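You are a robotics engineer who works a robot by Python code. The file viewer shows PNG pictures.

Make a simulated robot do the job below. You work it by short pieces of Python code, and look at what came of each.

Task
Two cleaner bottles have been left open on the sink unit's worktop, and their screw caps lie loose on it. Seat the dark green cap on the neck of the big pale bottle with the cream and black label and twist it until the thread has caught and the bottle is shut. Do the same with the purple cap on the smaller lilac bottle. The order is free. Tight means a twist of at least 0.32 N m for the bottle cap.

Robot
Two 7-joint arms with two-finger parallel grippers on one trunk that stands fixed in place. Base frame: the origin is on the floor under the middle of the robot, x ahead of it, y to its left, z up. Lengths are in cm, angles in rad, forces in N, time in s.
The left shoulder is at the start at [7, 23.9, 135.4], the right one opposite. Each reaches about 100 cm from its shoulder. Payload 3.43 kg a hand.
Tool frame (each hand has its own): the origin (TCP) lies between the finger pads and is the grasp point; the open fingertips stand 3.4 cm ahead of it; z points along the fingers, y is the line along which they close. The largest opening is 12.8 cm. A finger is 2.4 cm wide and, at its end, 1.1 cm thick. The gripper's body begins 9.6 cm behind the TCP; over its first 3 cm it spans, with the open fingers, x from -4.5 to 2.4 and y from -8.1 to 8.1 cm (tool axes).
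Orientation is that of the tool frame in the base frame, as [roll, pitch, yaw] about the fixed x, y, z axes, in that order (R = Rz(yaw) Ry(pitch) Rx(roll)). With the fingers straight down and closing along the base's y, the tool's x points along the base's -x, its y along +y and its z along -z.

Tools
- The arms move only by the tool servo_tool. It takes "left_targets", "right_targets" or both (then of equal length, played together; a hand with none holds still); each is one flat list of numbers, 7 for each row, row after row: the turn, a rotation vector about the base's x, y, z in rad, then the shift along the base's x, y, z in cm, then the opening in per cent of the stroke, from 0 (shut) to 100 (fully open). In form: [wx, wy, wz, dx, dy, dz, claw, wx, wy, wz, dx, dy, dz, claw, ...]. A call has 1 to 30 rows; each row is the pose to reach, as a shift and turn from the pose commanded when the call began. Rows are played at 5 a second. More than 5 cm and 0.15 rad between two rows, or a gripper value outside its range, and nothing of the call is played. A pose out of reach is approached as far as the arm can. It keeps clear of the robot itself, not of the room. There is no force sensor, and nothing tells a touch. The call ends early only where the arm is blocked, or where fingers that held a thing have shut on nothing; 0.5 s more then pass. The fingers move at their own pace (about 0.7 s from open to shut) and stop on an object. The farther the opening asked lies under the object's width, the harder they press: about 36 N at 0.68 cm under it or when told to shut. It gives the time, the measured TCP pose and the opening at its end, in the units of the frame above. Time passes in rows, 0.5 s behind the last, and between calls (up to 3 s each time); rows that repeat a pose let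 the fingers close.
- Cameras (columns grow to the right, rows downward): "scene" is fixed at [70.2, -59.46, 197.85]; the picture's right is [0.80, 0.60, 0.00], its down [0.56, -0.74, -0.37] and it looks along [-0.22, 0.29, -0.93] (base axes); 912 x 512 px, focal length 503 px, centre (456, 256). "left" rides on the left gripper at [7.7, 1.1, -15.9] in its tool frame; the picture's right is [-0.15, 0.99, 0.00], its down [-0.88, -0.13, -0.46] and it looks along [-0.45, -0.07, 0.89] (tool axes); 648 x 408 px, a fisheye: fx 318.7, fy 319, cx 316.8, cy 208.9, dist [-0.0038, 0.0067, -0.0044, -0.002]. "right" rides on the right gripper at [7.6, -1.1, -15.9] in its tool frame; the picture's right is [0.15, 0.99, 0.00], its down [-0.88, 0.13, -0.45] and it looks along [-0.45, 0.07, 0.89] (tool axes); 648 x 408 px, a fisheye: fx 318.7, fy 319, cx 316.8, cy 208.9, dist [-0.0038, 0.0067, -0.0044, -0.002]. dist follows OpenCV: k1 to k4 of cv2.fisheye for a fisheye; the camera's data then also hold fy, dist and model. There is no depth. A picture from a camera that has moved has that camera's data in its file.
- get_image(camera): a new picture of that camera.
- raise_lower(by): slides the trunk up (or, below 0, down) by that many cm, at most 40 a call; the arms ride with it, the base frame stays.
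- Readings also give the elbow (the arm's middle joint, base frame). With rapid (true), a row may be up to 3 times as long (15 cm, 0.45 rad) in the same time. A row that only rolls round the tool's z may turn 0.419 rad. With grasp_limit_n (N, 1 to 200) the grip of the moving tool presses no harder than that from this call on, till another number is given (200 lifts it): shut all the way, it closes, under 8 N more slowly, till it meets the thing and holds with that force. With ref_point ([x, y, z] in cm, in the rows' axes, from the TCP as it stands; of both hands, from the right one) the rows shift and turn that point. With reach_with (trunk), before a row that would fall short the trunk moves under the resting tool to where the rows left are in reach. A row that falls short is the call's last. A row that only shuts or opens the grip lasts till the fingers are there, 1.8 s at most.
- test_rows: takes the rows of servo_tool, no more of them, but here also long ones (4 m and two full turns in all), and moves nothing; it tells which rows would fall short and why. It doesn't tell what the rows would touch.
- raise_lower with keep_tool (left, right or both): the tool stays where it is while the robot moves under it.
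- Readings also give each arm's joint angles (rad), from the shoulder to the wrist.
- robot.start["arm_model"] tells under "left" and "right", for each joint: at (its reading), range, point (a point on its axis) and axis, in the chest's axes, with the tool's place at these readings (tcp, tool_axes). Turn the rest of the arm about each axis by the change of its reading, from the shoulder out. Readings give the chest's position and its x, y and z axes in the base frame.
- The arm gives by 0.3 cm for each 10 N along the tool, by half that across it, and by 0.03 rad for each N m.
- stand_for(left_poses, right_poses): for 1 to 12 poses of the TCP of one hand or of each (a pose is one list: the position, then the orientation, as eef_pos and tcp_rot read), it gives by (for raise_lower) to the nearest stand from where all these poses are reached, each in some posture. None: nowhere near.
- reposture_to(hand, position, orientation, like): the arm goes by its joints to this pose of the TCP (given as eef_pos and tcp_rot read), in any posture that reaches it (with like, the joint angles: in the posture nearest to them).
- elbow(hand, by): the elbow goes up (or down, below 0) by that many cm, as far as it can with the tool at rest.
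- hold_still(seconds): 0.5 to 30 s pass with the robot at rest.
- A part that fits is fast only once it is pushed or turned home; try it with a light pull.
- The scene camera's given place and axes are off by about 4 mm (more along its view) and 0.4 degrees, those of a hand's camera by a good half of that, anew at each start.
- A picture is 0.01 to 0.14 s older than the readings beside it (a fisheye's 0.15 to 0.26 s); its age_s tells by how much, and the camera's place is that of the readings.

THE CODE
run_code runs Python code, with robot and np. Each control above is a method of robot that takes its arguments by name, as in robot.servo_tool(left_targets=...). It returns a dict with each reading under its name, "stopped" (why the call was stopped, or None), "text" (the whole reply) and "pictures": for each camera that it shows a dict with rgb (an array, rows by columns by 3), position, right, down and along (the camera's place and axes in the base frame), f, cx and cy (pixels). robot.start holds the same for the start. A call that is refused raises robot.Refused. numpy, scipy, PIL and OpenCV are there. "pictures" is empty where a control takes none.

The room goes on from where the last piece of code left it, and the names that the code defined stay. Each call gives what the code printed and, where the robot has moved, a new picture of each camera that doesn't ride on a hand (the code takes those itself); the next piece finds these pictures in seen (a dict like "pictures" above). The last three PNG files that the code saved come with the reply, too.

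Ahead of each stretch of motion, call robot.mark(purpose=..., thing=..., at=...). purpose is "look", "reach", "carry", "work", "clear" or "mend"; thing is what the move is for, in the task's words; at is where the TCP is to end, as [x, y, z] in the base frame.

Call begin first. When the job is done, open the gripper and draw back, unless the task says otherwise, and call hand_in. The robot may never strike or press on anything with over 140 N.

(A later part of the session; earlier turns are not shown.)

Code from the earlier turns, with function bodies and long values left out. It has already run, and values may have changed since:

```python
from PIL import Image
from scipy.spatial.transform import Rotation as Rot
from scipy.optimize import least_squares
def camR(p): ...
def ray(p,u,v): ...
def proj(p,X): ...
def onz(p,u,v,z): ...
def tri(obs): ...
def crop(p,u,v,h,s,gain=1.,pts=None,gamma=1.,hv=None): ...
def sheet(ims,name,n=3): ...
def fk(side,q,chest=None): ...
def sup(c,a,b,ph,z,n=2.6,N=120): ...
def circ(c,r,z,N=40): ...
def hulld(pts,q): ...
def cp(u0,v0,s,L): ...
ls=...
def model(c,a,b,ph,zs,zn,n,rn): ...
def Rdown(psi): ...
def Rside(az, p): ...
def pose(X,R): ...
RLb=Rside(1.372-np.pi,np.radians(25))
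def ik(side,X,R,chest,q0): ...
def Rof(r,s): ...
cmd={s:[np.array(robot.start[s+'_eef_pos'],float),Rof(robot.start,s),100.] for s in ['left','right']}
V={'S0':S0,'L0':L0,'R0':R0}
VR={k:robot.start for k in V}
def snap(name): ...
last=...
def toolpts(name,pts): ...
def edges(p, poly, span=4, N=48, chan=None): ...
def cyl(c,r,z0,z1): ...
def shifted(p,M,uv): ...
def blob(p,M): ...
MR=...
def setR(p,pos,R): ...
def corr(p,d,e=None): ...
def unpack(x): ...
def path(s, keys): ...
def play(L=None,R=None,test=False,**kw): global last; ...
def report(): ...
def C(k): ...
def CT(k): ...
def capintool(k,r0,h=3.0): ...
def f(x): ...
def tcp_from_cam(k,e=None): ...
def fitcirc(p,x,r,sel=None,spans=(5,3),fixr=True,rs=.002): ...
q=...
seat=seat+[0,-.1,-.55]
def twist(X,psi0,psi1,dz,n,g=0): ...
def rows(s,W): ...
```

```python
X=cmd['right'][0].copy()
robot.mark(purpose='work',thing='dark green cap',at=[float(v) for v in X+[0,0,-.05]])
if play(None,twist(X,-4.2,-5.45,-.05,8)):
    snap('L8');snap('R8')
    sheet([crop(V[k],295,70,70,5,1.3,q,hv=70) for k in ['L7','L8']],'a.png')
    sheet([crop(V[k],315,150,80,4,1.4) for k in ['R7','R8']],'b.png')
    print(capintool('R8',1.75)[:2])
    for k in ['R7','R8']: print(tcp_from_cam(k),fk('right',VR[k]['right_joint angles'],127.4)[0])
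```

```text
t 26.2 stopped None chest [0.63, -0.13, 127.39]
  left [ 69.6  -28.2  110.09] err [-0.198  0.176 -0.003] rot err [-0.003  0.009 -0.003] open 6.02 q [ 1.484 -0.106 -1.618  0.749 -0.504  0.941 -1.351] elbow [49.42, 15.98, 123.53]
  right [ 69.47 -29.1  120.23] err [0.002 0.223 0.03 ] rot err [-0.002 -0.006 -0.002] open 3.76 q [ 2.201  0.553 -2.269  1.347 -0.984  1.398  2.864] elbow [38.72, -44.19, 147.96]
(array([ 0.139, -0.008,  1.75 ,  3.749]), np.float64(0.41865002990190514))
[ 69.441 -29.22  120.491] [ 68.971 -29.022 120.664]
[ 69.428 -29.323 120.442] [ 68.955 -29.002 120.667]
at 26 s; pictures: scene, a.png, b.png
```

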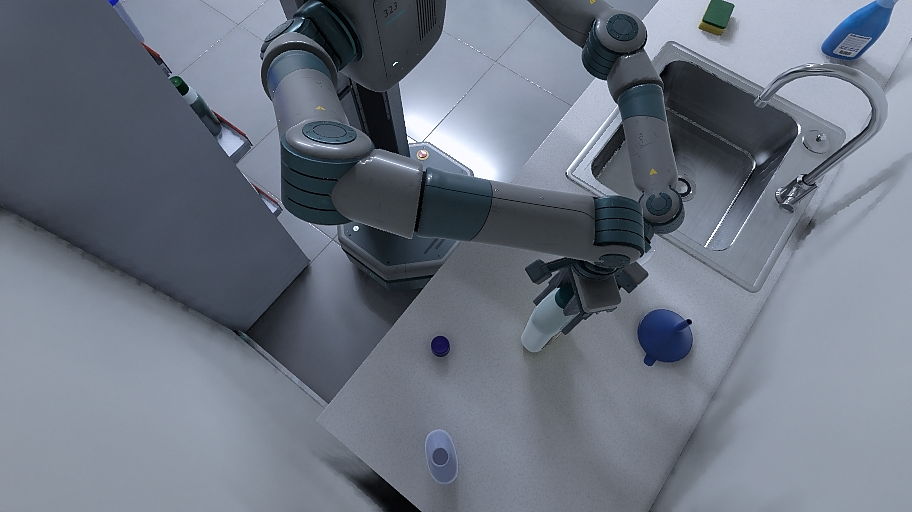

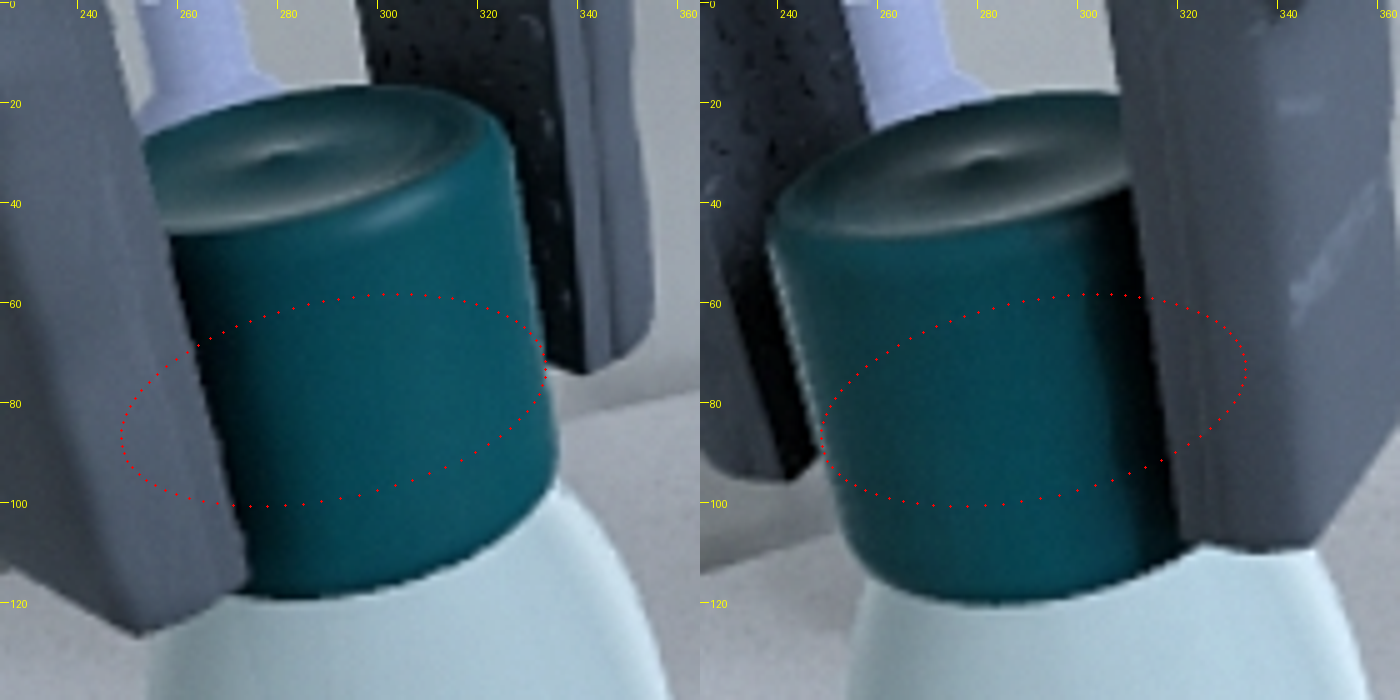

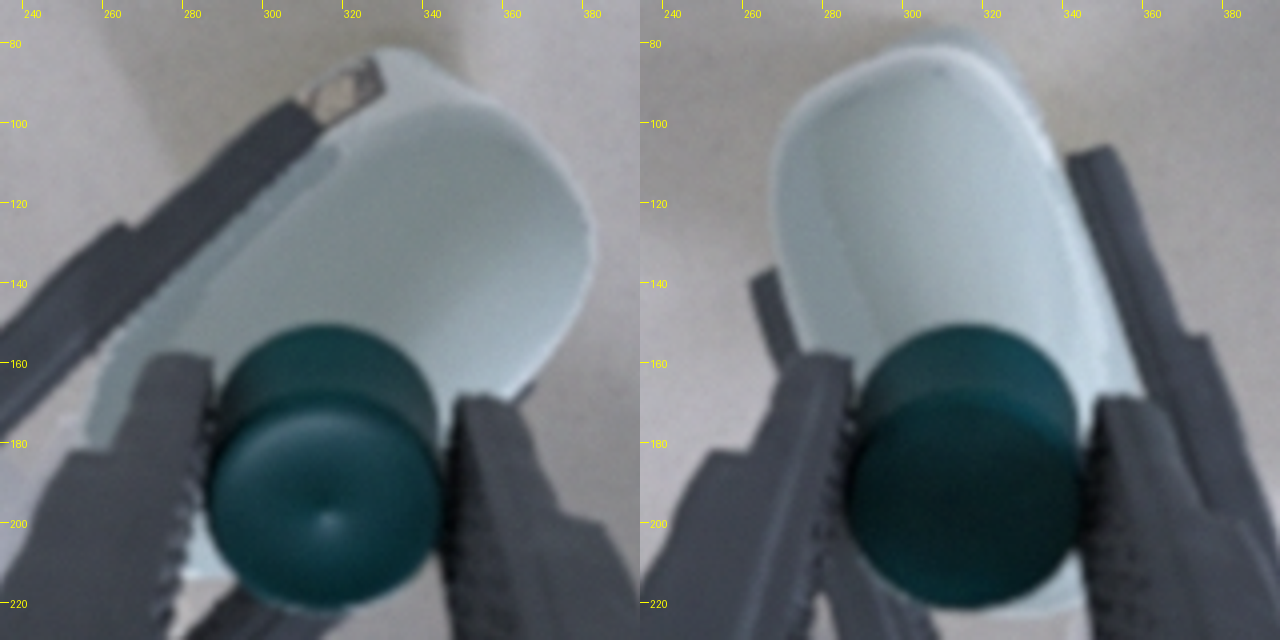

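```python
X=cmd['right'][0].copy()
robot.mark(purpose='work',thing='dark green cap',at=[float(v) for v in X])
X1=X+[0,0,.15]
W=[(X1,Rdown(-5.45),42)]*3+twist(X1,-5.45,-1.0,0,13,42)+[(X1,Rdown(-1.0),42),(X1,Rdown(-1.0),0),(X1,Rdown(-1.0),0)]+twist(X1,-1.0,-3.2,-.2,11)
if play(None,W):
    snap('L9');snap('R9')
    sheet([crop(V[k],295,70,70,5,1.3,q,hv=70) for k in ['L8','L9']],'a.png')
    sheet([crop(V[k],315,150,80,4,1.4) for k in ['R8','R9']],'b.png')
    print(capintool('R9',1.75)[:2])
```

```text
t 33.7 stopped None chest [0.62, -0.13, 127.38]
  left [ 69.62 -28.16 110.07] err [-0.178  0.216 -0.023] rot err [-0.005  0.005 -0.012] open 6.02 q [ 1.482 -0.113 -1.614  0.731 -0.504  0.958 -1.363] elbow [49.06, 15.82, 123.6]
  right [ 69.34 -29.12 120.3 ] err [-0.128  0.203  0.15 ] rot err [ 0.005 -0.     0.012] open 3.55 q [ 2.044  0.632 -1.95   1.347 -1.187  1.571  0.689] elbow [40.01, -46.81, 142.78]
(array([ 0.303, -0.001,  1.75 ,  3.856]), np.float64(0.42011322854472644))
at 34 s; pictures: scene, a.png, b.png
```

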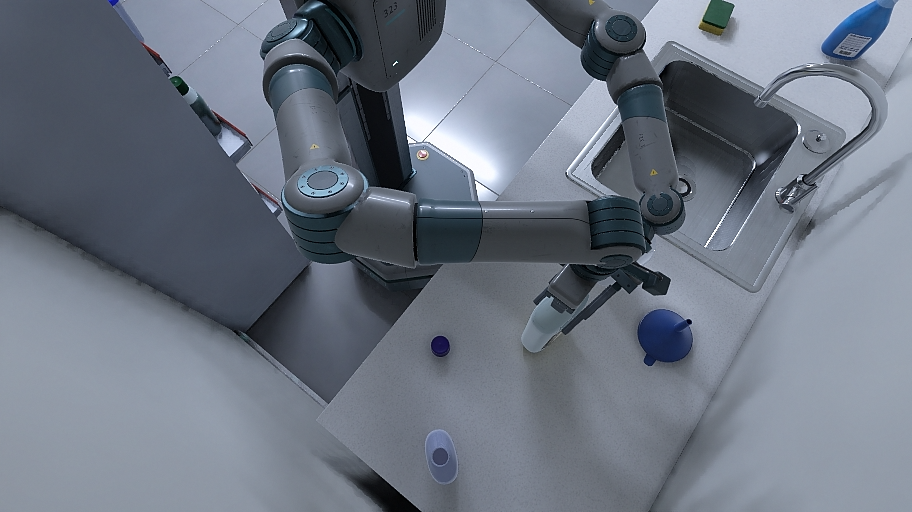

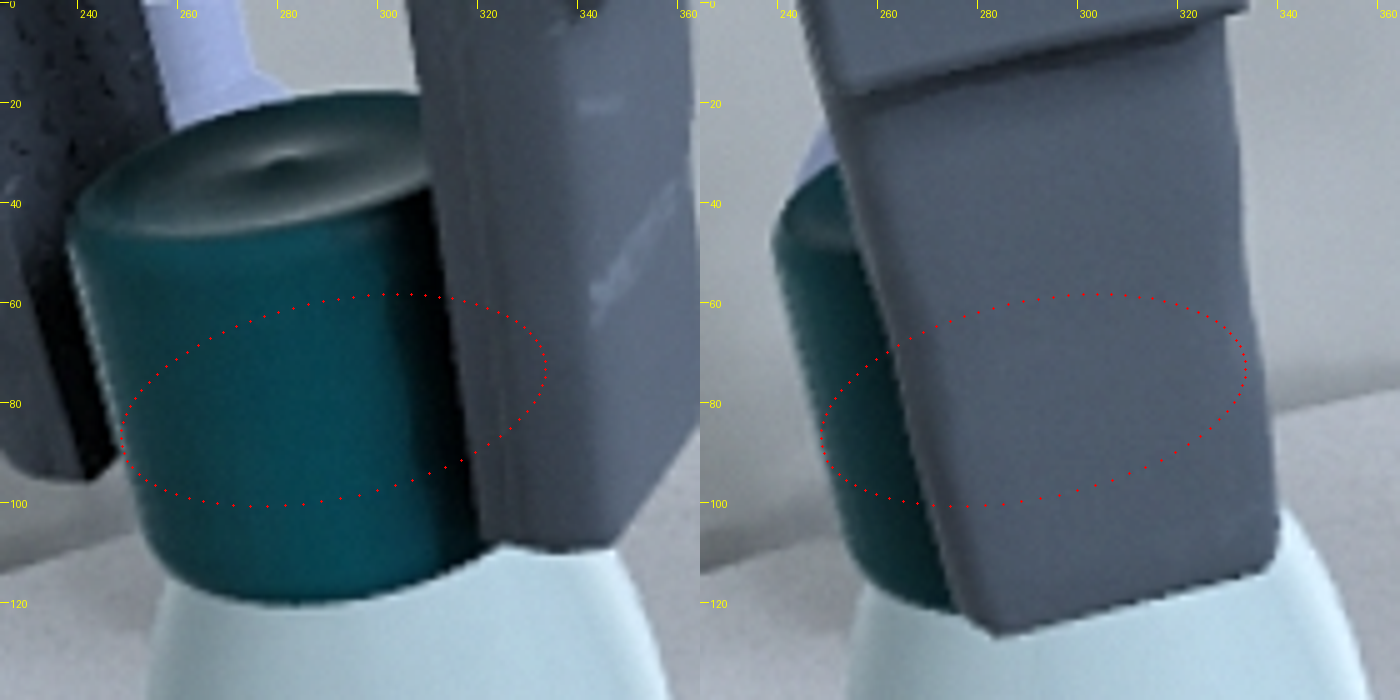

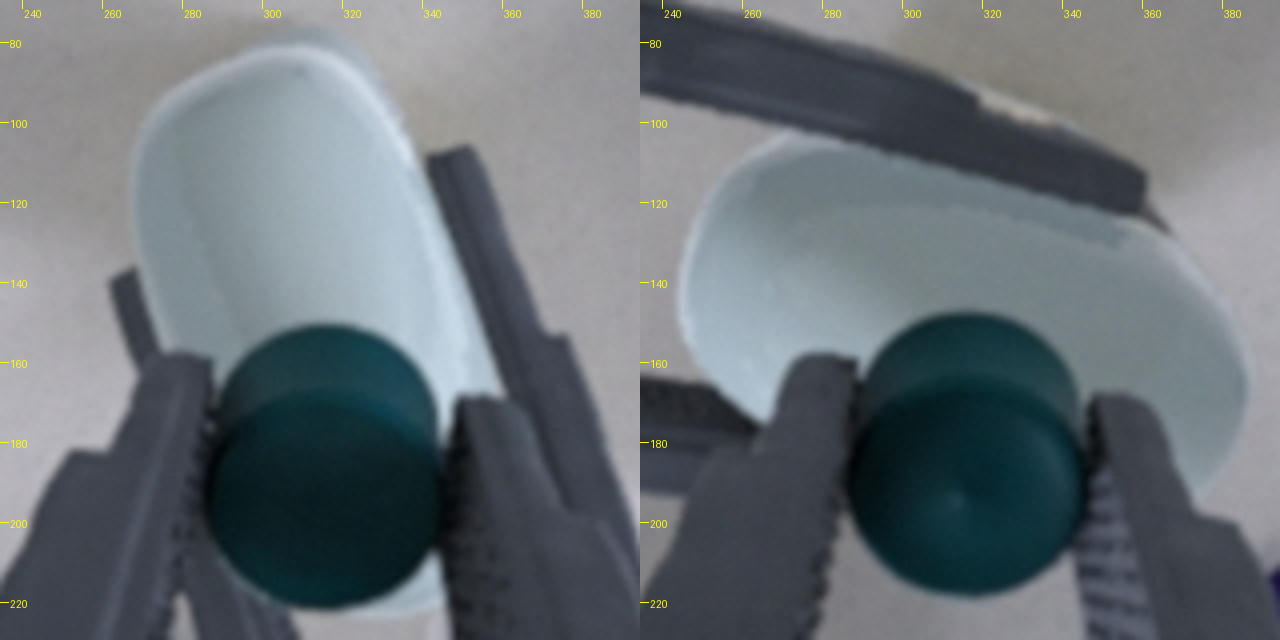

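```python
X=cmd['right'][0].copy()
robot.mark(purpose='work',thing='dark green cap',at=[float(v) for v in X])
if play(None,twist(X,-3.2,-3.9,0,6),grasp_limit_n=200):
    snap('L10');snap('R10')
    sheet([crop(V[k],295,70,70,5,1.3,q,hv=70) for k in ['L9','L10']],'a.png')
    sheet([crop(V[k],315,150,80,4,1.4) for k in ['R9','R10']],'b.png')
    print(capintool('R10',1.75)[:2])
    def camerr(k,Rc): return Rot.from_matrix(camR(V[k])@MR[k[0]].T@Rc.T).as_rotvec()
    for k,ps in [('4',.3),('5',.3),('6',.3),('7',-4.2),('8',-5.45),('9',-3.2),('10',-3.9)]: print(k,camerr('R'+k,Rdown(ps))*1000,camerr('L'+k,RLb)*1000)
```

```text
t 35.3 stopped None chest [0.6, -0.14, 127.43]
  left [ 69.65 -28.18 110.25] err [-0.148  0.196  0.157] rot err [-0.002  0.002 -0.022] open 6.02 q [ 1.482 -0.113 -1.613  0.728 -0.504  0.969 -1.372] elbow [49.03, 15.61, 123.49]
  right [ 69.48 -29.22 120.37] err [0.012 0.103 0.22 ] rot err [ 0.003 -0.002  0.019] open 3.63 q [ 2.087  0.614 -2.039  1.342 -1.134  1.522  1.36 ] elbow [39.61, -46.43, 144.35]
(array([-0.218,  0.013,  1.75 ,  4.003]), np.float64(0.5384256142856261))
4 [-0.157 -0.95  -0.561] [-0.747  6.713 -3.689]
5 [ 2.233 -1.408 -1.381] [-2.16   5.848 -5.449]
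6 [ 5.307 -3.089 -1.2  ] [-1.097  6.202 -6.398]
7 [10.876 -3.463  1.525] [-3.171  8.582 -2.785]
8 [-0.37  -5.591 -0.381] [-3.303  9.148 -2.568]
9 [ 2.557  1.432 10.711] [ -3.265   5.18  -12.005]
10 [ 3.375 -0.713 15.263] [ -3.864   3.224 -22.547]
at 35 s; pictures: scene, a.png, b.png
```

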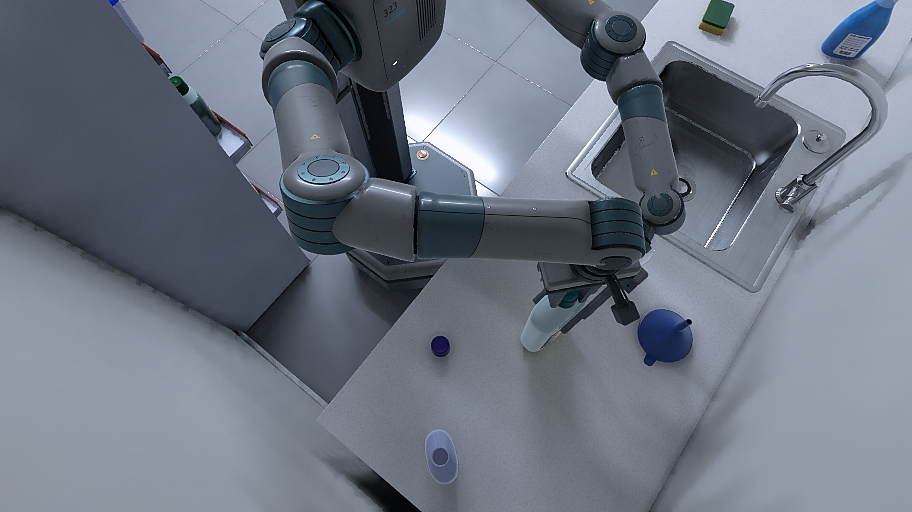

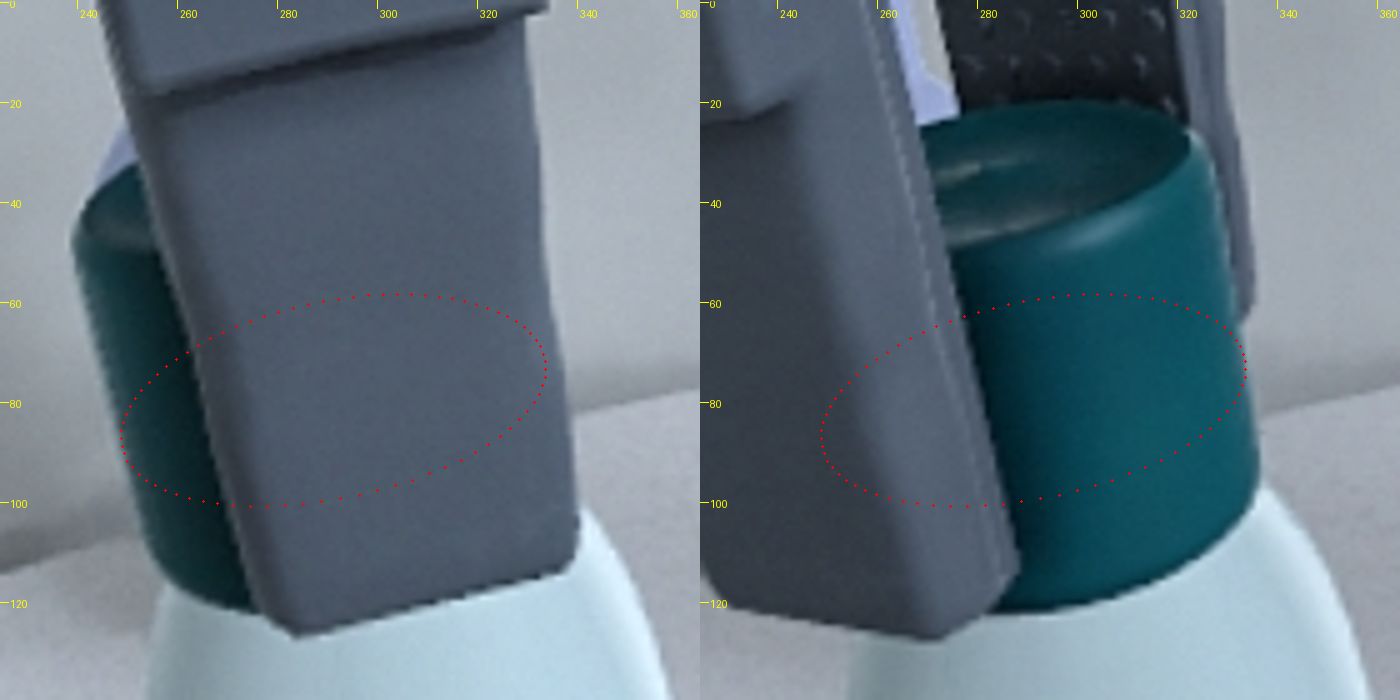

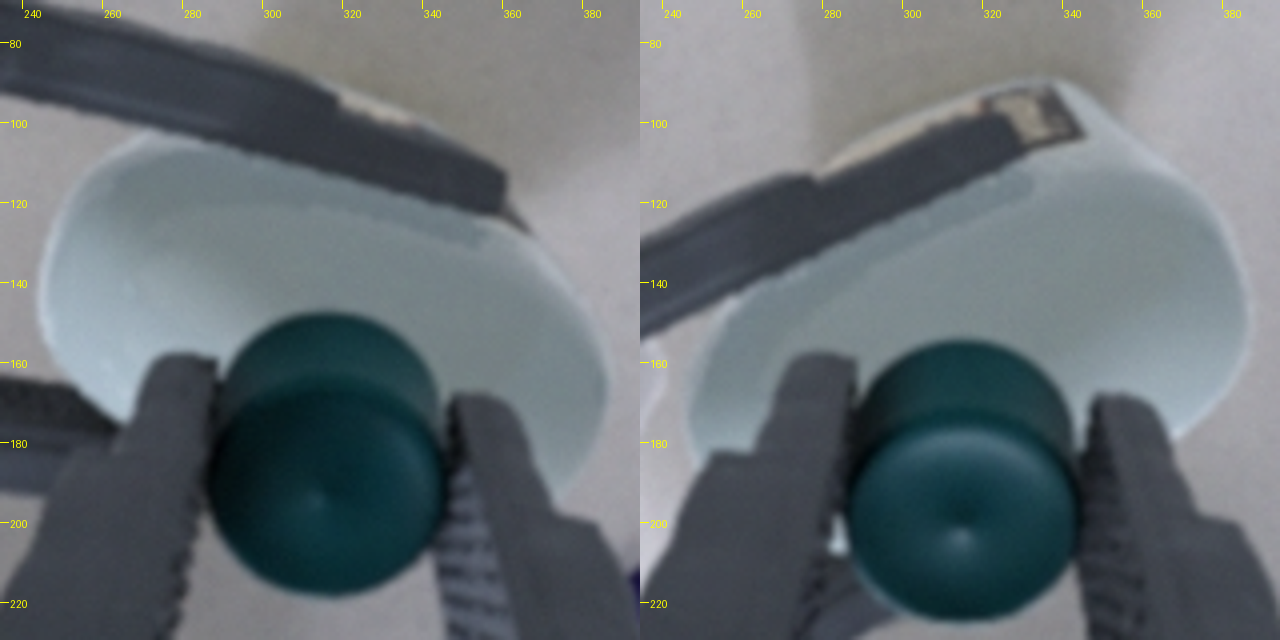

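```python
X=cmd['right'][0]+[0,0,.8]
robot.mark(purpose='work',thing='dark green cap',at=[float(v) for v in X])
if play(None,path('right',[(2,X,Rdown(-3.9),0)])):
    snap('L11')
    sheet([crop(V[k],295,70,70,5,1.3,q,hv=70) for k in ['L10','L11']],'a.png')
# plan the lilac bottle's working place
print(tri([(C('S0'),440,456),(C('L0'),59,250.3),(C('L3'),275.5,5.9)]))
def f(x):
    c=x[:2];a,b,ph,n=x[2:]
    return hulld(proj(C('S0'),sup(c,a,b,ph,106,n)),ls)
print(least_squares(f,[68,-61,4.6,2.7,-.7,2.6]).x)
for c in [(62,-45),(60,-40),(55,-38),(52,-36),(58,-50),(53,-52),(50,-52)]:
  for az in (-.67,-1.0,-1.2):
    for p in (25,):
        R=Rside(az,np.radians(p));X=np.r_[c,105]-R[:,2]
        qq,e,el=ik('left',X,R,127.4,last['left_joint angles']);print(c,az,p,qq,round(e,2),el)
crop(V['R4'],95,30,70,8,1.4,hv=30).save('b.png')
```

```text
t 36.3 stopped None chest [0.64, -0.24, 127.51]
  left [ 69.52 -28.21 110.25] err [-0.278  0.166  0.157] rot err [-0.002 -0.002 -0.019] open 6.02 q [ 1.485 -0.106 -1.614  0.747 -0.506  0.953 -1.367] elbow [49.24, 16.06, 123.77]
  right [ 69.5  -29.33 120.36] err [ 0.032 -0.007 -0.59 ] rot err [ 0.001 -0.001  0.01 ] open 3.62 q [ 2.091  0.614 -2.037  1.344 -1.134  1.525  1.368] elbow [39.7, -46.24, 144.21]
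(array([ 67.681, -61.494, 114.196]), [0.01, 0.06, 0.06])
[ 67.571 -61.57    4.463   2.554  -0.668   2.545]
(62, -45) -0.67 25 [ 1.258 -0.401 -1.571  1.224  0.215 -1.003 -1.879] 1.34 [ 43.389   4.216 115.688]
(62, -45) -1.0 25 [ 1.641 -0.401 -2.037  1.196  0.386 -0.476 -1.473] 0.0 [ 45.386   4.536 128.635]
(62, -45) -1.2 25 [ 1.049 -0.344 -1.16   1.131 -2.392  0.695  0.108] 0.0 [ 41.822   6.695 108.963]
(60, -40) -0.67 25 [ 1.59  -0.375 -1.932  1.42   0.379 -1.015 -1.401] 0.0 [ 45.837   5.417 127.03 ]
(60, -40) -1.0 25 [ 1.707 -0.3   -2.075  1.44   0.248 -0.577 -1.288] 0.0 [ 47.011   8.576 131.315]
(60, -40) -1.2 25 [ 1.713 -0.262 -2.109  1.381  0.055 -0.305 -1.195] 0.0 [ 47.566  10.166 131.545]
(55, -38) -0.67 25 [ 1.602 -0.355 -1.929  1.606  0.351 -1.167 -1.334] 0.0 [ 46.203   6.197 127.499]
(55, -38) -1.0 25 [ 1.694 -0.254 -2.028  1.637  0.227 -0.747 -1.304] 0.0 [ 47.687  10.375 131.008]
(55, -38) -1.2 25 [ 1.716 -0.209 -2.07   1.592  0.088 -0.471 -1.259] 0.0 [ 48.189  12.273 131.882]
(52, -36) -0.67 25 [ 1.606 -0.336 -1.93   1.731  0.334 -1.266 -1.294] 0.0 [ 46.54    6.959 127.686]
(52, -36) -1.0 25 [ 1.683 -0.219 -2.009  1.766  0.207 -0.852 -1.307] 0.0 [ 48.161  11.786 130.67 ]
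(52, -36) -1.2 25 [ 1.711 -0.167 -2.05   1.727  0.09  -0.574 -1.287] 0.0 [ 48.651  13.986 131.762]
(58, -50) -0.67 25 [ 1.219 -0.401 -1.571  1.298  0.169 -1.002 -1.866] 5.57 [ 42.901   4.216 114.274]
(58, -50) -1.0 25 [ 1.266 -0.401 -1.571  1.184  0.398 -0.696 -2.142] 1.58 [ 43.485   4.216 115.99 ]
(58, -50) -1.2 25 [ 1.297 -0.401 -1.572  1.078  0.734 -0.491 -2.509] 0.21 [ 43.82    4.216 117.116]
(53, -52) -0.67 25 [ 1.164 -0.401 -1.571  1.398  0.113 -1.063 -1.861] 7.58 [ 42.131   4.217 112.343]
(53, -52) -1.0 25 [ 1.221 -0.401 -1.571  1.303  0.313 -0.781 -2.086] 3.29 [ 42.934   4.216 114.364]
(53, -52) -1.2 25 [ 1.258 -0.401 -1.571  1.214  0.556 -0.584 -2.35 ] 1.55 [ 43.382   4.216 115.666]
(50, -52) -0.67 25 [ 1.125 -0.401 -1.571  1.461  0.077 -1.117 -1.866] 7.95 [ 41.506   4.217 110.965]
(50, -52) -1.0 25 [ 1.191 -0.401 -1.571  1.376  0.27  -0.846 -2.065] 3.47 [ 42.524   4.217 113.291]
(50, -52) -1.2 25 [ 1.233 -0.401 -1.571  1.293  0.481 -0.652 -2.287] 1.51 [ 43.083   4.216 114.782]
at 36 s; pictures: scene, a.png, b.png
```

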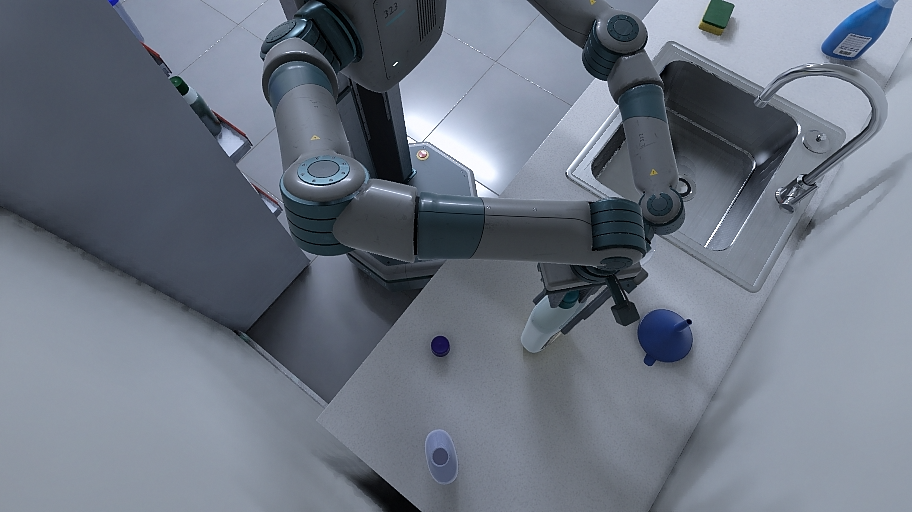

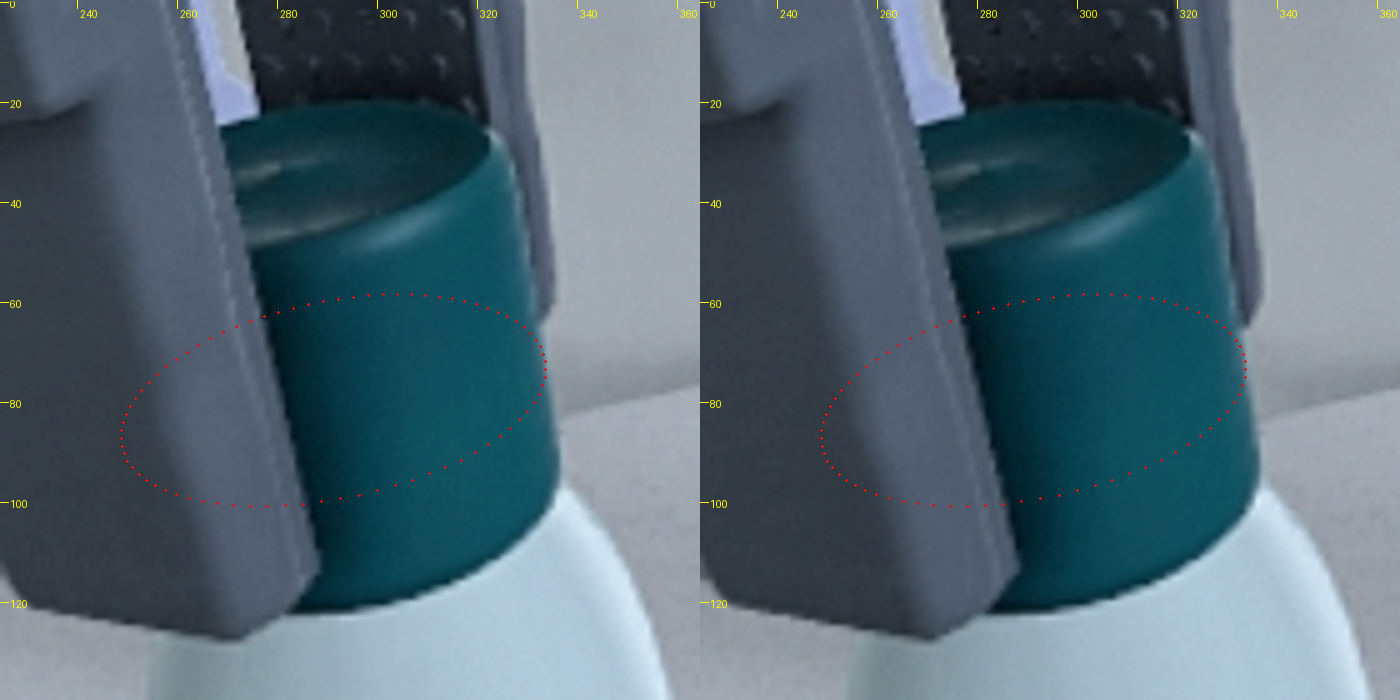

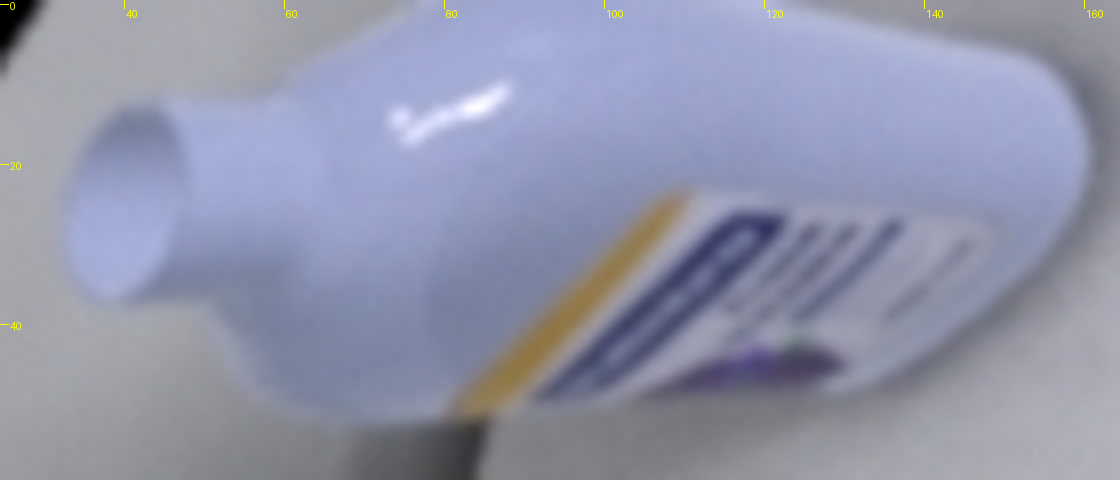

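```python
WP=np.array([54.,-27.5]); AZ=-1.2; RLl=Rside(AZ,np.radians(28)); dl=np.array([np.cos(AZ),np.sin(AZ),0])
gl2=np.r_[WP,104.9]-1.0*dl; pre2=gl2-14*RLl[:,2]
XL=cmd['left'][0].copy(); X=cmd['right'][0]-[0,0,.6]
LN=np.array([67.65,-61.52,114.18])
robot.mark(purpose='clear',thing='big pale bottle',at=[float(v) for v in X+[0,0,6]])
Rp=path('right',[(1,X,Rdown(-3.9),55),(4,X,Rdown(-3.9),55),(8,X+[0,-.3,6],Rdown(-3.7),55),(16,[68.5,-48,125.5],Rdown(-2.72),55),(24,[*LN[:2],120.3],Rdown(-1.9),55)])
Lp=path('left',[(3,XL,RLb,0),(4,XL,RLb,80),(7,XL,RLb,80),(14,XL-14*RLb[:,2],RLb,80),(24,pre2,RLl,80)])
robot.mark(purpose='reach',thing='lilac bottle',at=[67.65,-61.52,120.3])
if play(Lp,Rp):
    snap('L12');snap('R12');snap('S12')
    for k in ['L12','R12']: Image.fromarray(V[k]['rgb']).resize((1296,816),Image.BICUBIC).save(k+'.png')
    crop(V['R12'],316,150,50,8,1.3,proj(C('R12'),circ(LN,1.52,LN[2]))).save('a.png')
```

```text
t 42.4 stopped None chest [0.5, -0.32, 127.45]
  left [ 48.96 -14.85 111.55] err [-0.198  0.197  0.077] rot err [-0.    -0.001  0.001] open 10.28 q [ 2.126  0.129 -2.339  2.269 -0.278 -0.639 -0.78 ] elbow [44.65, 27.32, 147.98]
  right [ 67.55 -61.47 120.3 ] err [-0.1   0.05  0.  ] rot err [0.    0.004 0.003] open 7.03 q [ 1.979  0.887 -1.902  0.826 -1.379  1.737 -1.333] elbow [34.46, -55.24, 137.96]
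at 42 s; pictures: scene, L12.png, R12.png, a.png
```

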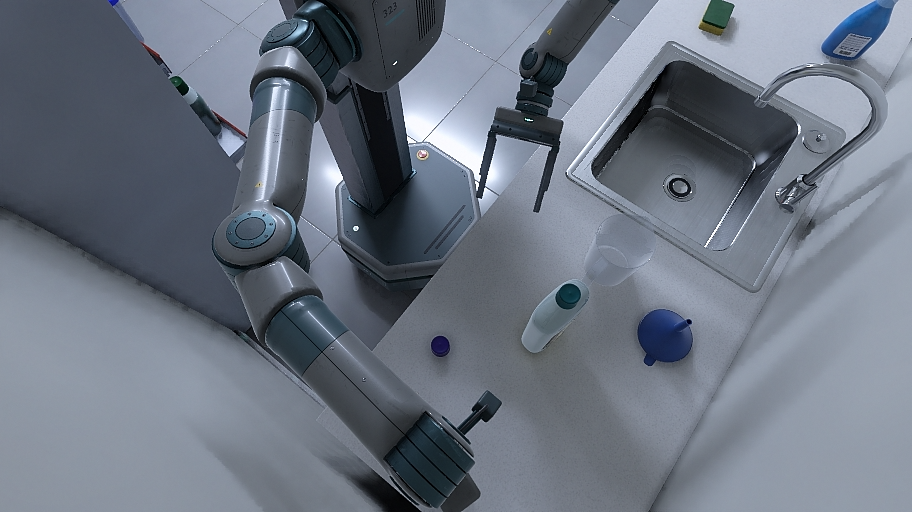

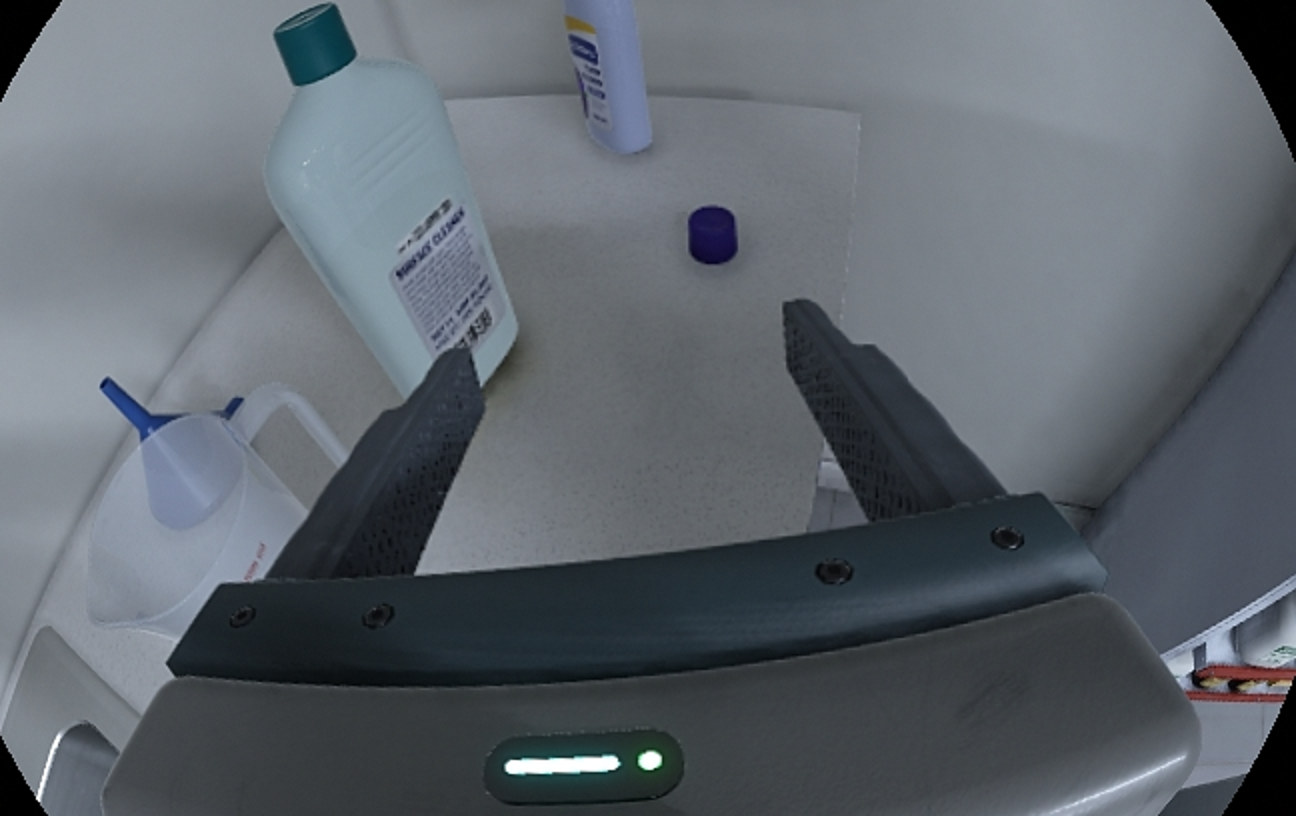

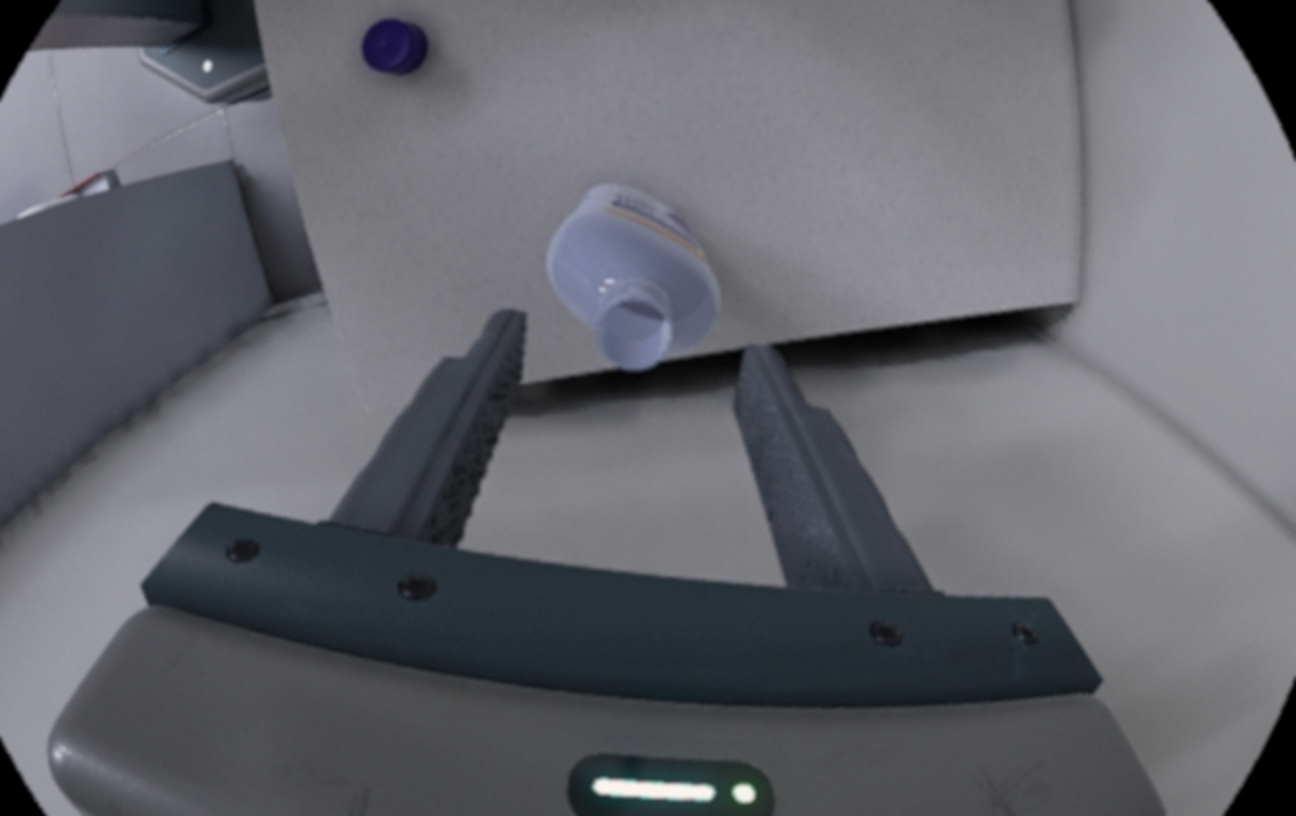

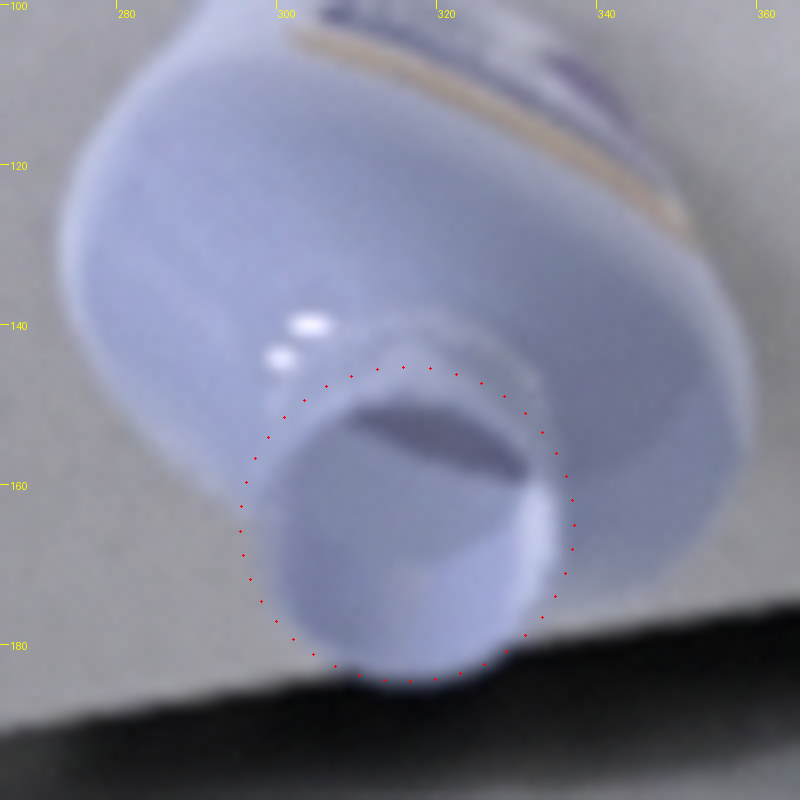

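```python
nt=onz(CT('R12'),316.5,167.2,6.17);print(nt)
g=cmd['right'][0]+Rdown(-1.9)@[nt[0],nt[1],0];g[2]=115.4;print(g); LG=g.copy()
robot.mark(purpose='reach',thing='lilac bottle',at=[float(v) for v in g])
if play(None,path('right',[(6,g,Rdown(-1.9),36),(7,g,Rdown(-1.9),30),(8,g,Rdown(-1.9),0),(9,g,Rdown(-1.9),0)]),grasp_limit_n=30):
    snap('R13');snap('L13')
    crop(V['R13'],316,160,70,6,1.3,proj(CT('R13'),circ([0,0],1.36,1.2))).save('a.png')
    sheet([crop(V[k],305,45,45,6,1.3) for k in ['L12','L13']],'b.png')
```

```text
[-0.115  0.052  6.17 ]
[ 67.662 -61.646 115.4  ]
t 45.3 stopped None chest [0.56, -0.2, 127.22]
  left [ 48.96 -14.86 111.54] err [-0.198  0.187  0.067] rot err [-0.    -0.001  0.001] open 10.28 q [ 2.126  0.129 -2.339  2.269 -0.276 -0.637 -0.78 ] elbow [44.65, 27.32, 147.98]
  right [ 67.68 -61.7  115.43] err [ 0.018 -0.054  0.03 ] rot err [ 0.001  0.    -0.001] open 2.66 q [ 1.93   0.925 -1.936  0.901 -1.358  1.642 -1.299] elbow [33.45, -56.4, 136.21]
at 45 s; pictures: scene, a.png, b.png
```

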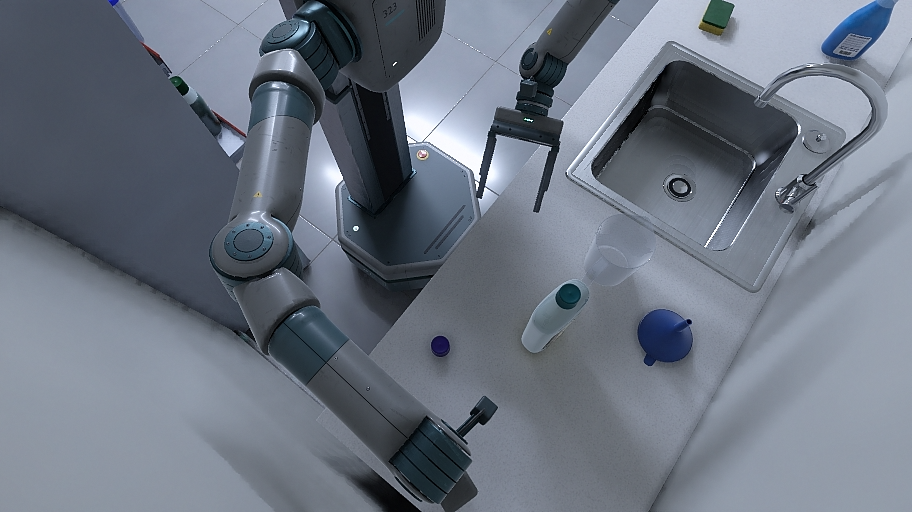

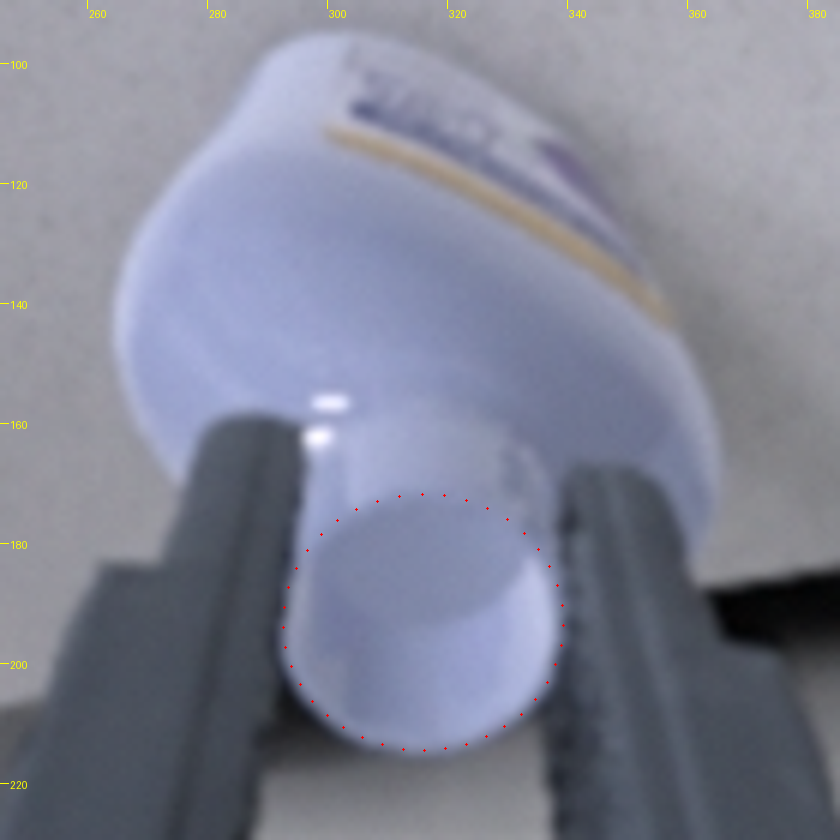

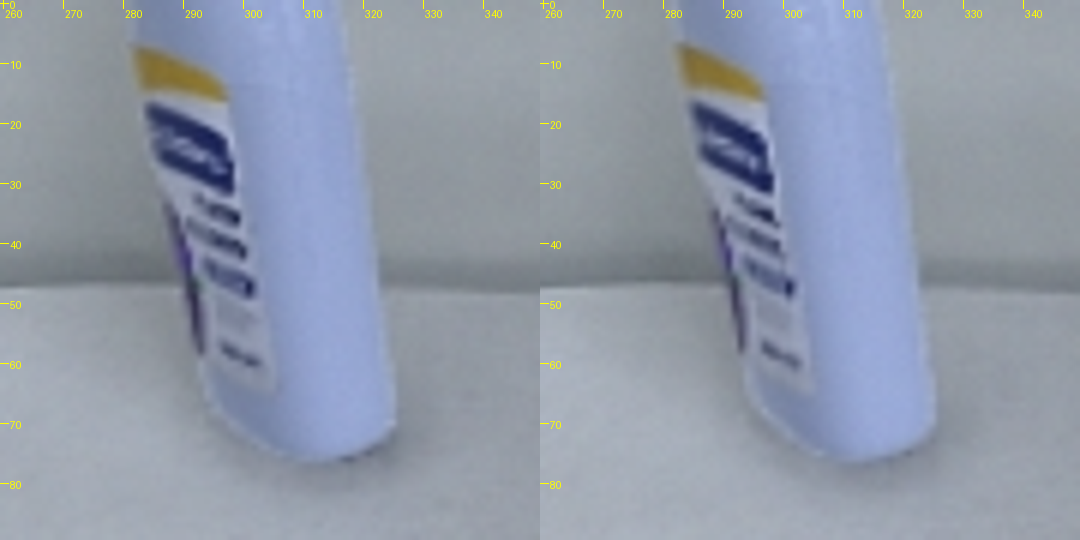

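```python
robot.mark(purpose='carry',thing='lilac bottle',at=[54,-27.5,115.35])
Rp=path('right',[(4,[67.4,-61.1,119],Rdown(-1.92),0),(12,[59.8,-45,120.2],Rdown(-2.15),0),(20,[54.1,-27.9,118],Rdown(-2.37),0),(25,[*WP,115.35],Rdown(-2.37),0)])
gl2c=gl2+[.17,-.17,-.05]
Lp=path('left',[(16,pre2,RLl,80),(26,gl2c,RLl,62)])
if play(Lp,Rp,grasp_limit_n=30):
    snap('R14');snap('L14');snap('S14')
    M=np.vstack([circ(WP,1.36,114.18),sup(WP,4.46,2.55,AZ,106,2.55,60)])
    crop(V['R14'],316,160,90,5,1.3,proj(C('R14'),M)).save('a.png')
    crop(V['L14'],316,150,150,3,1.3,proj(C('L14'),M)).save('b.png')
```

```text
t 50.9 stopped None chest [0.49, -0.18, 127.35]
  left [ 53.59 -26.58 104.96] err [-0.218  0.158  0.11 ] rot err [-0.     0.004 -0.004] open 7.99 q [ 1.944 -0.119 -2.309  1.887 -0.258 -0.559 -0.749] elbow [46.98, 16.4, 140.9]
  right [ 53.99 -27.57 115.39] err [-0.01 -0.07  0.04] rot err [-0.001  0.002  0.004] open 2.66 q [ 2.08   0.869 -1.923  1.981 -1.26   1.489  0.267] elbow [33.75, -54.68, 141.2]
at 51 s; pictures: scene, a.png, b.png
```

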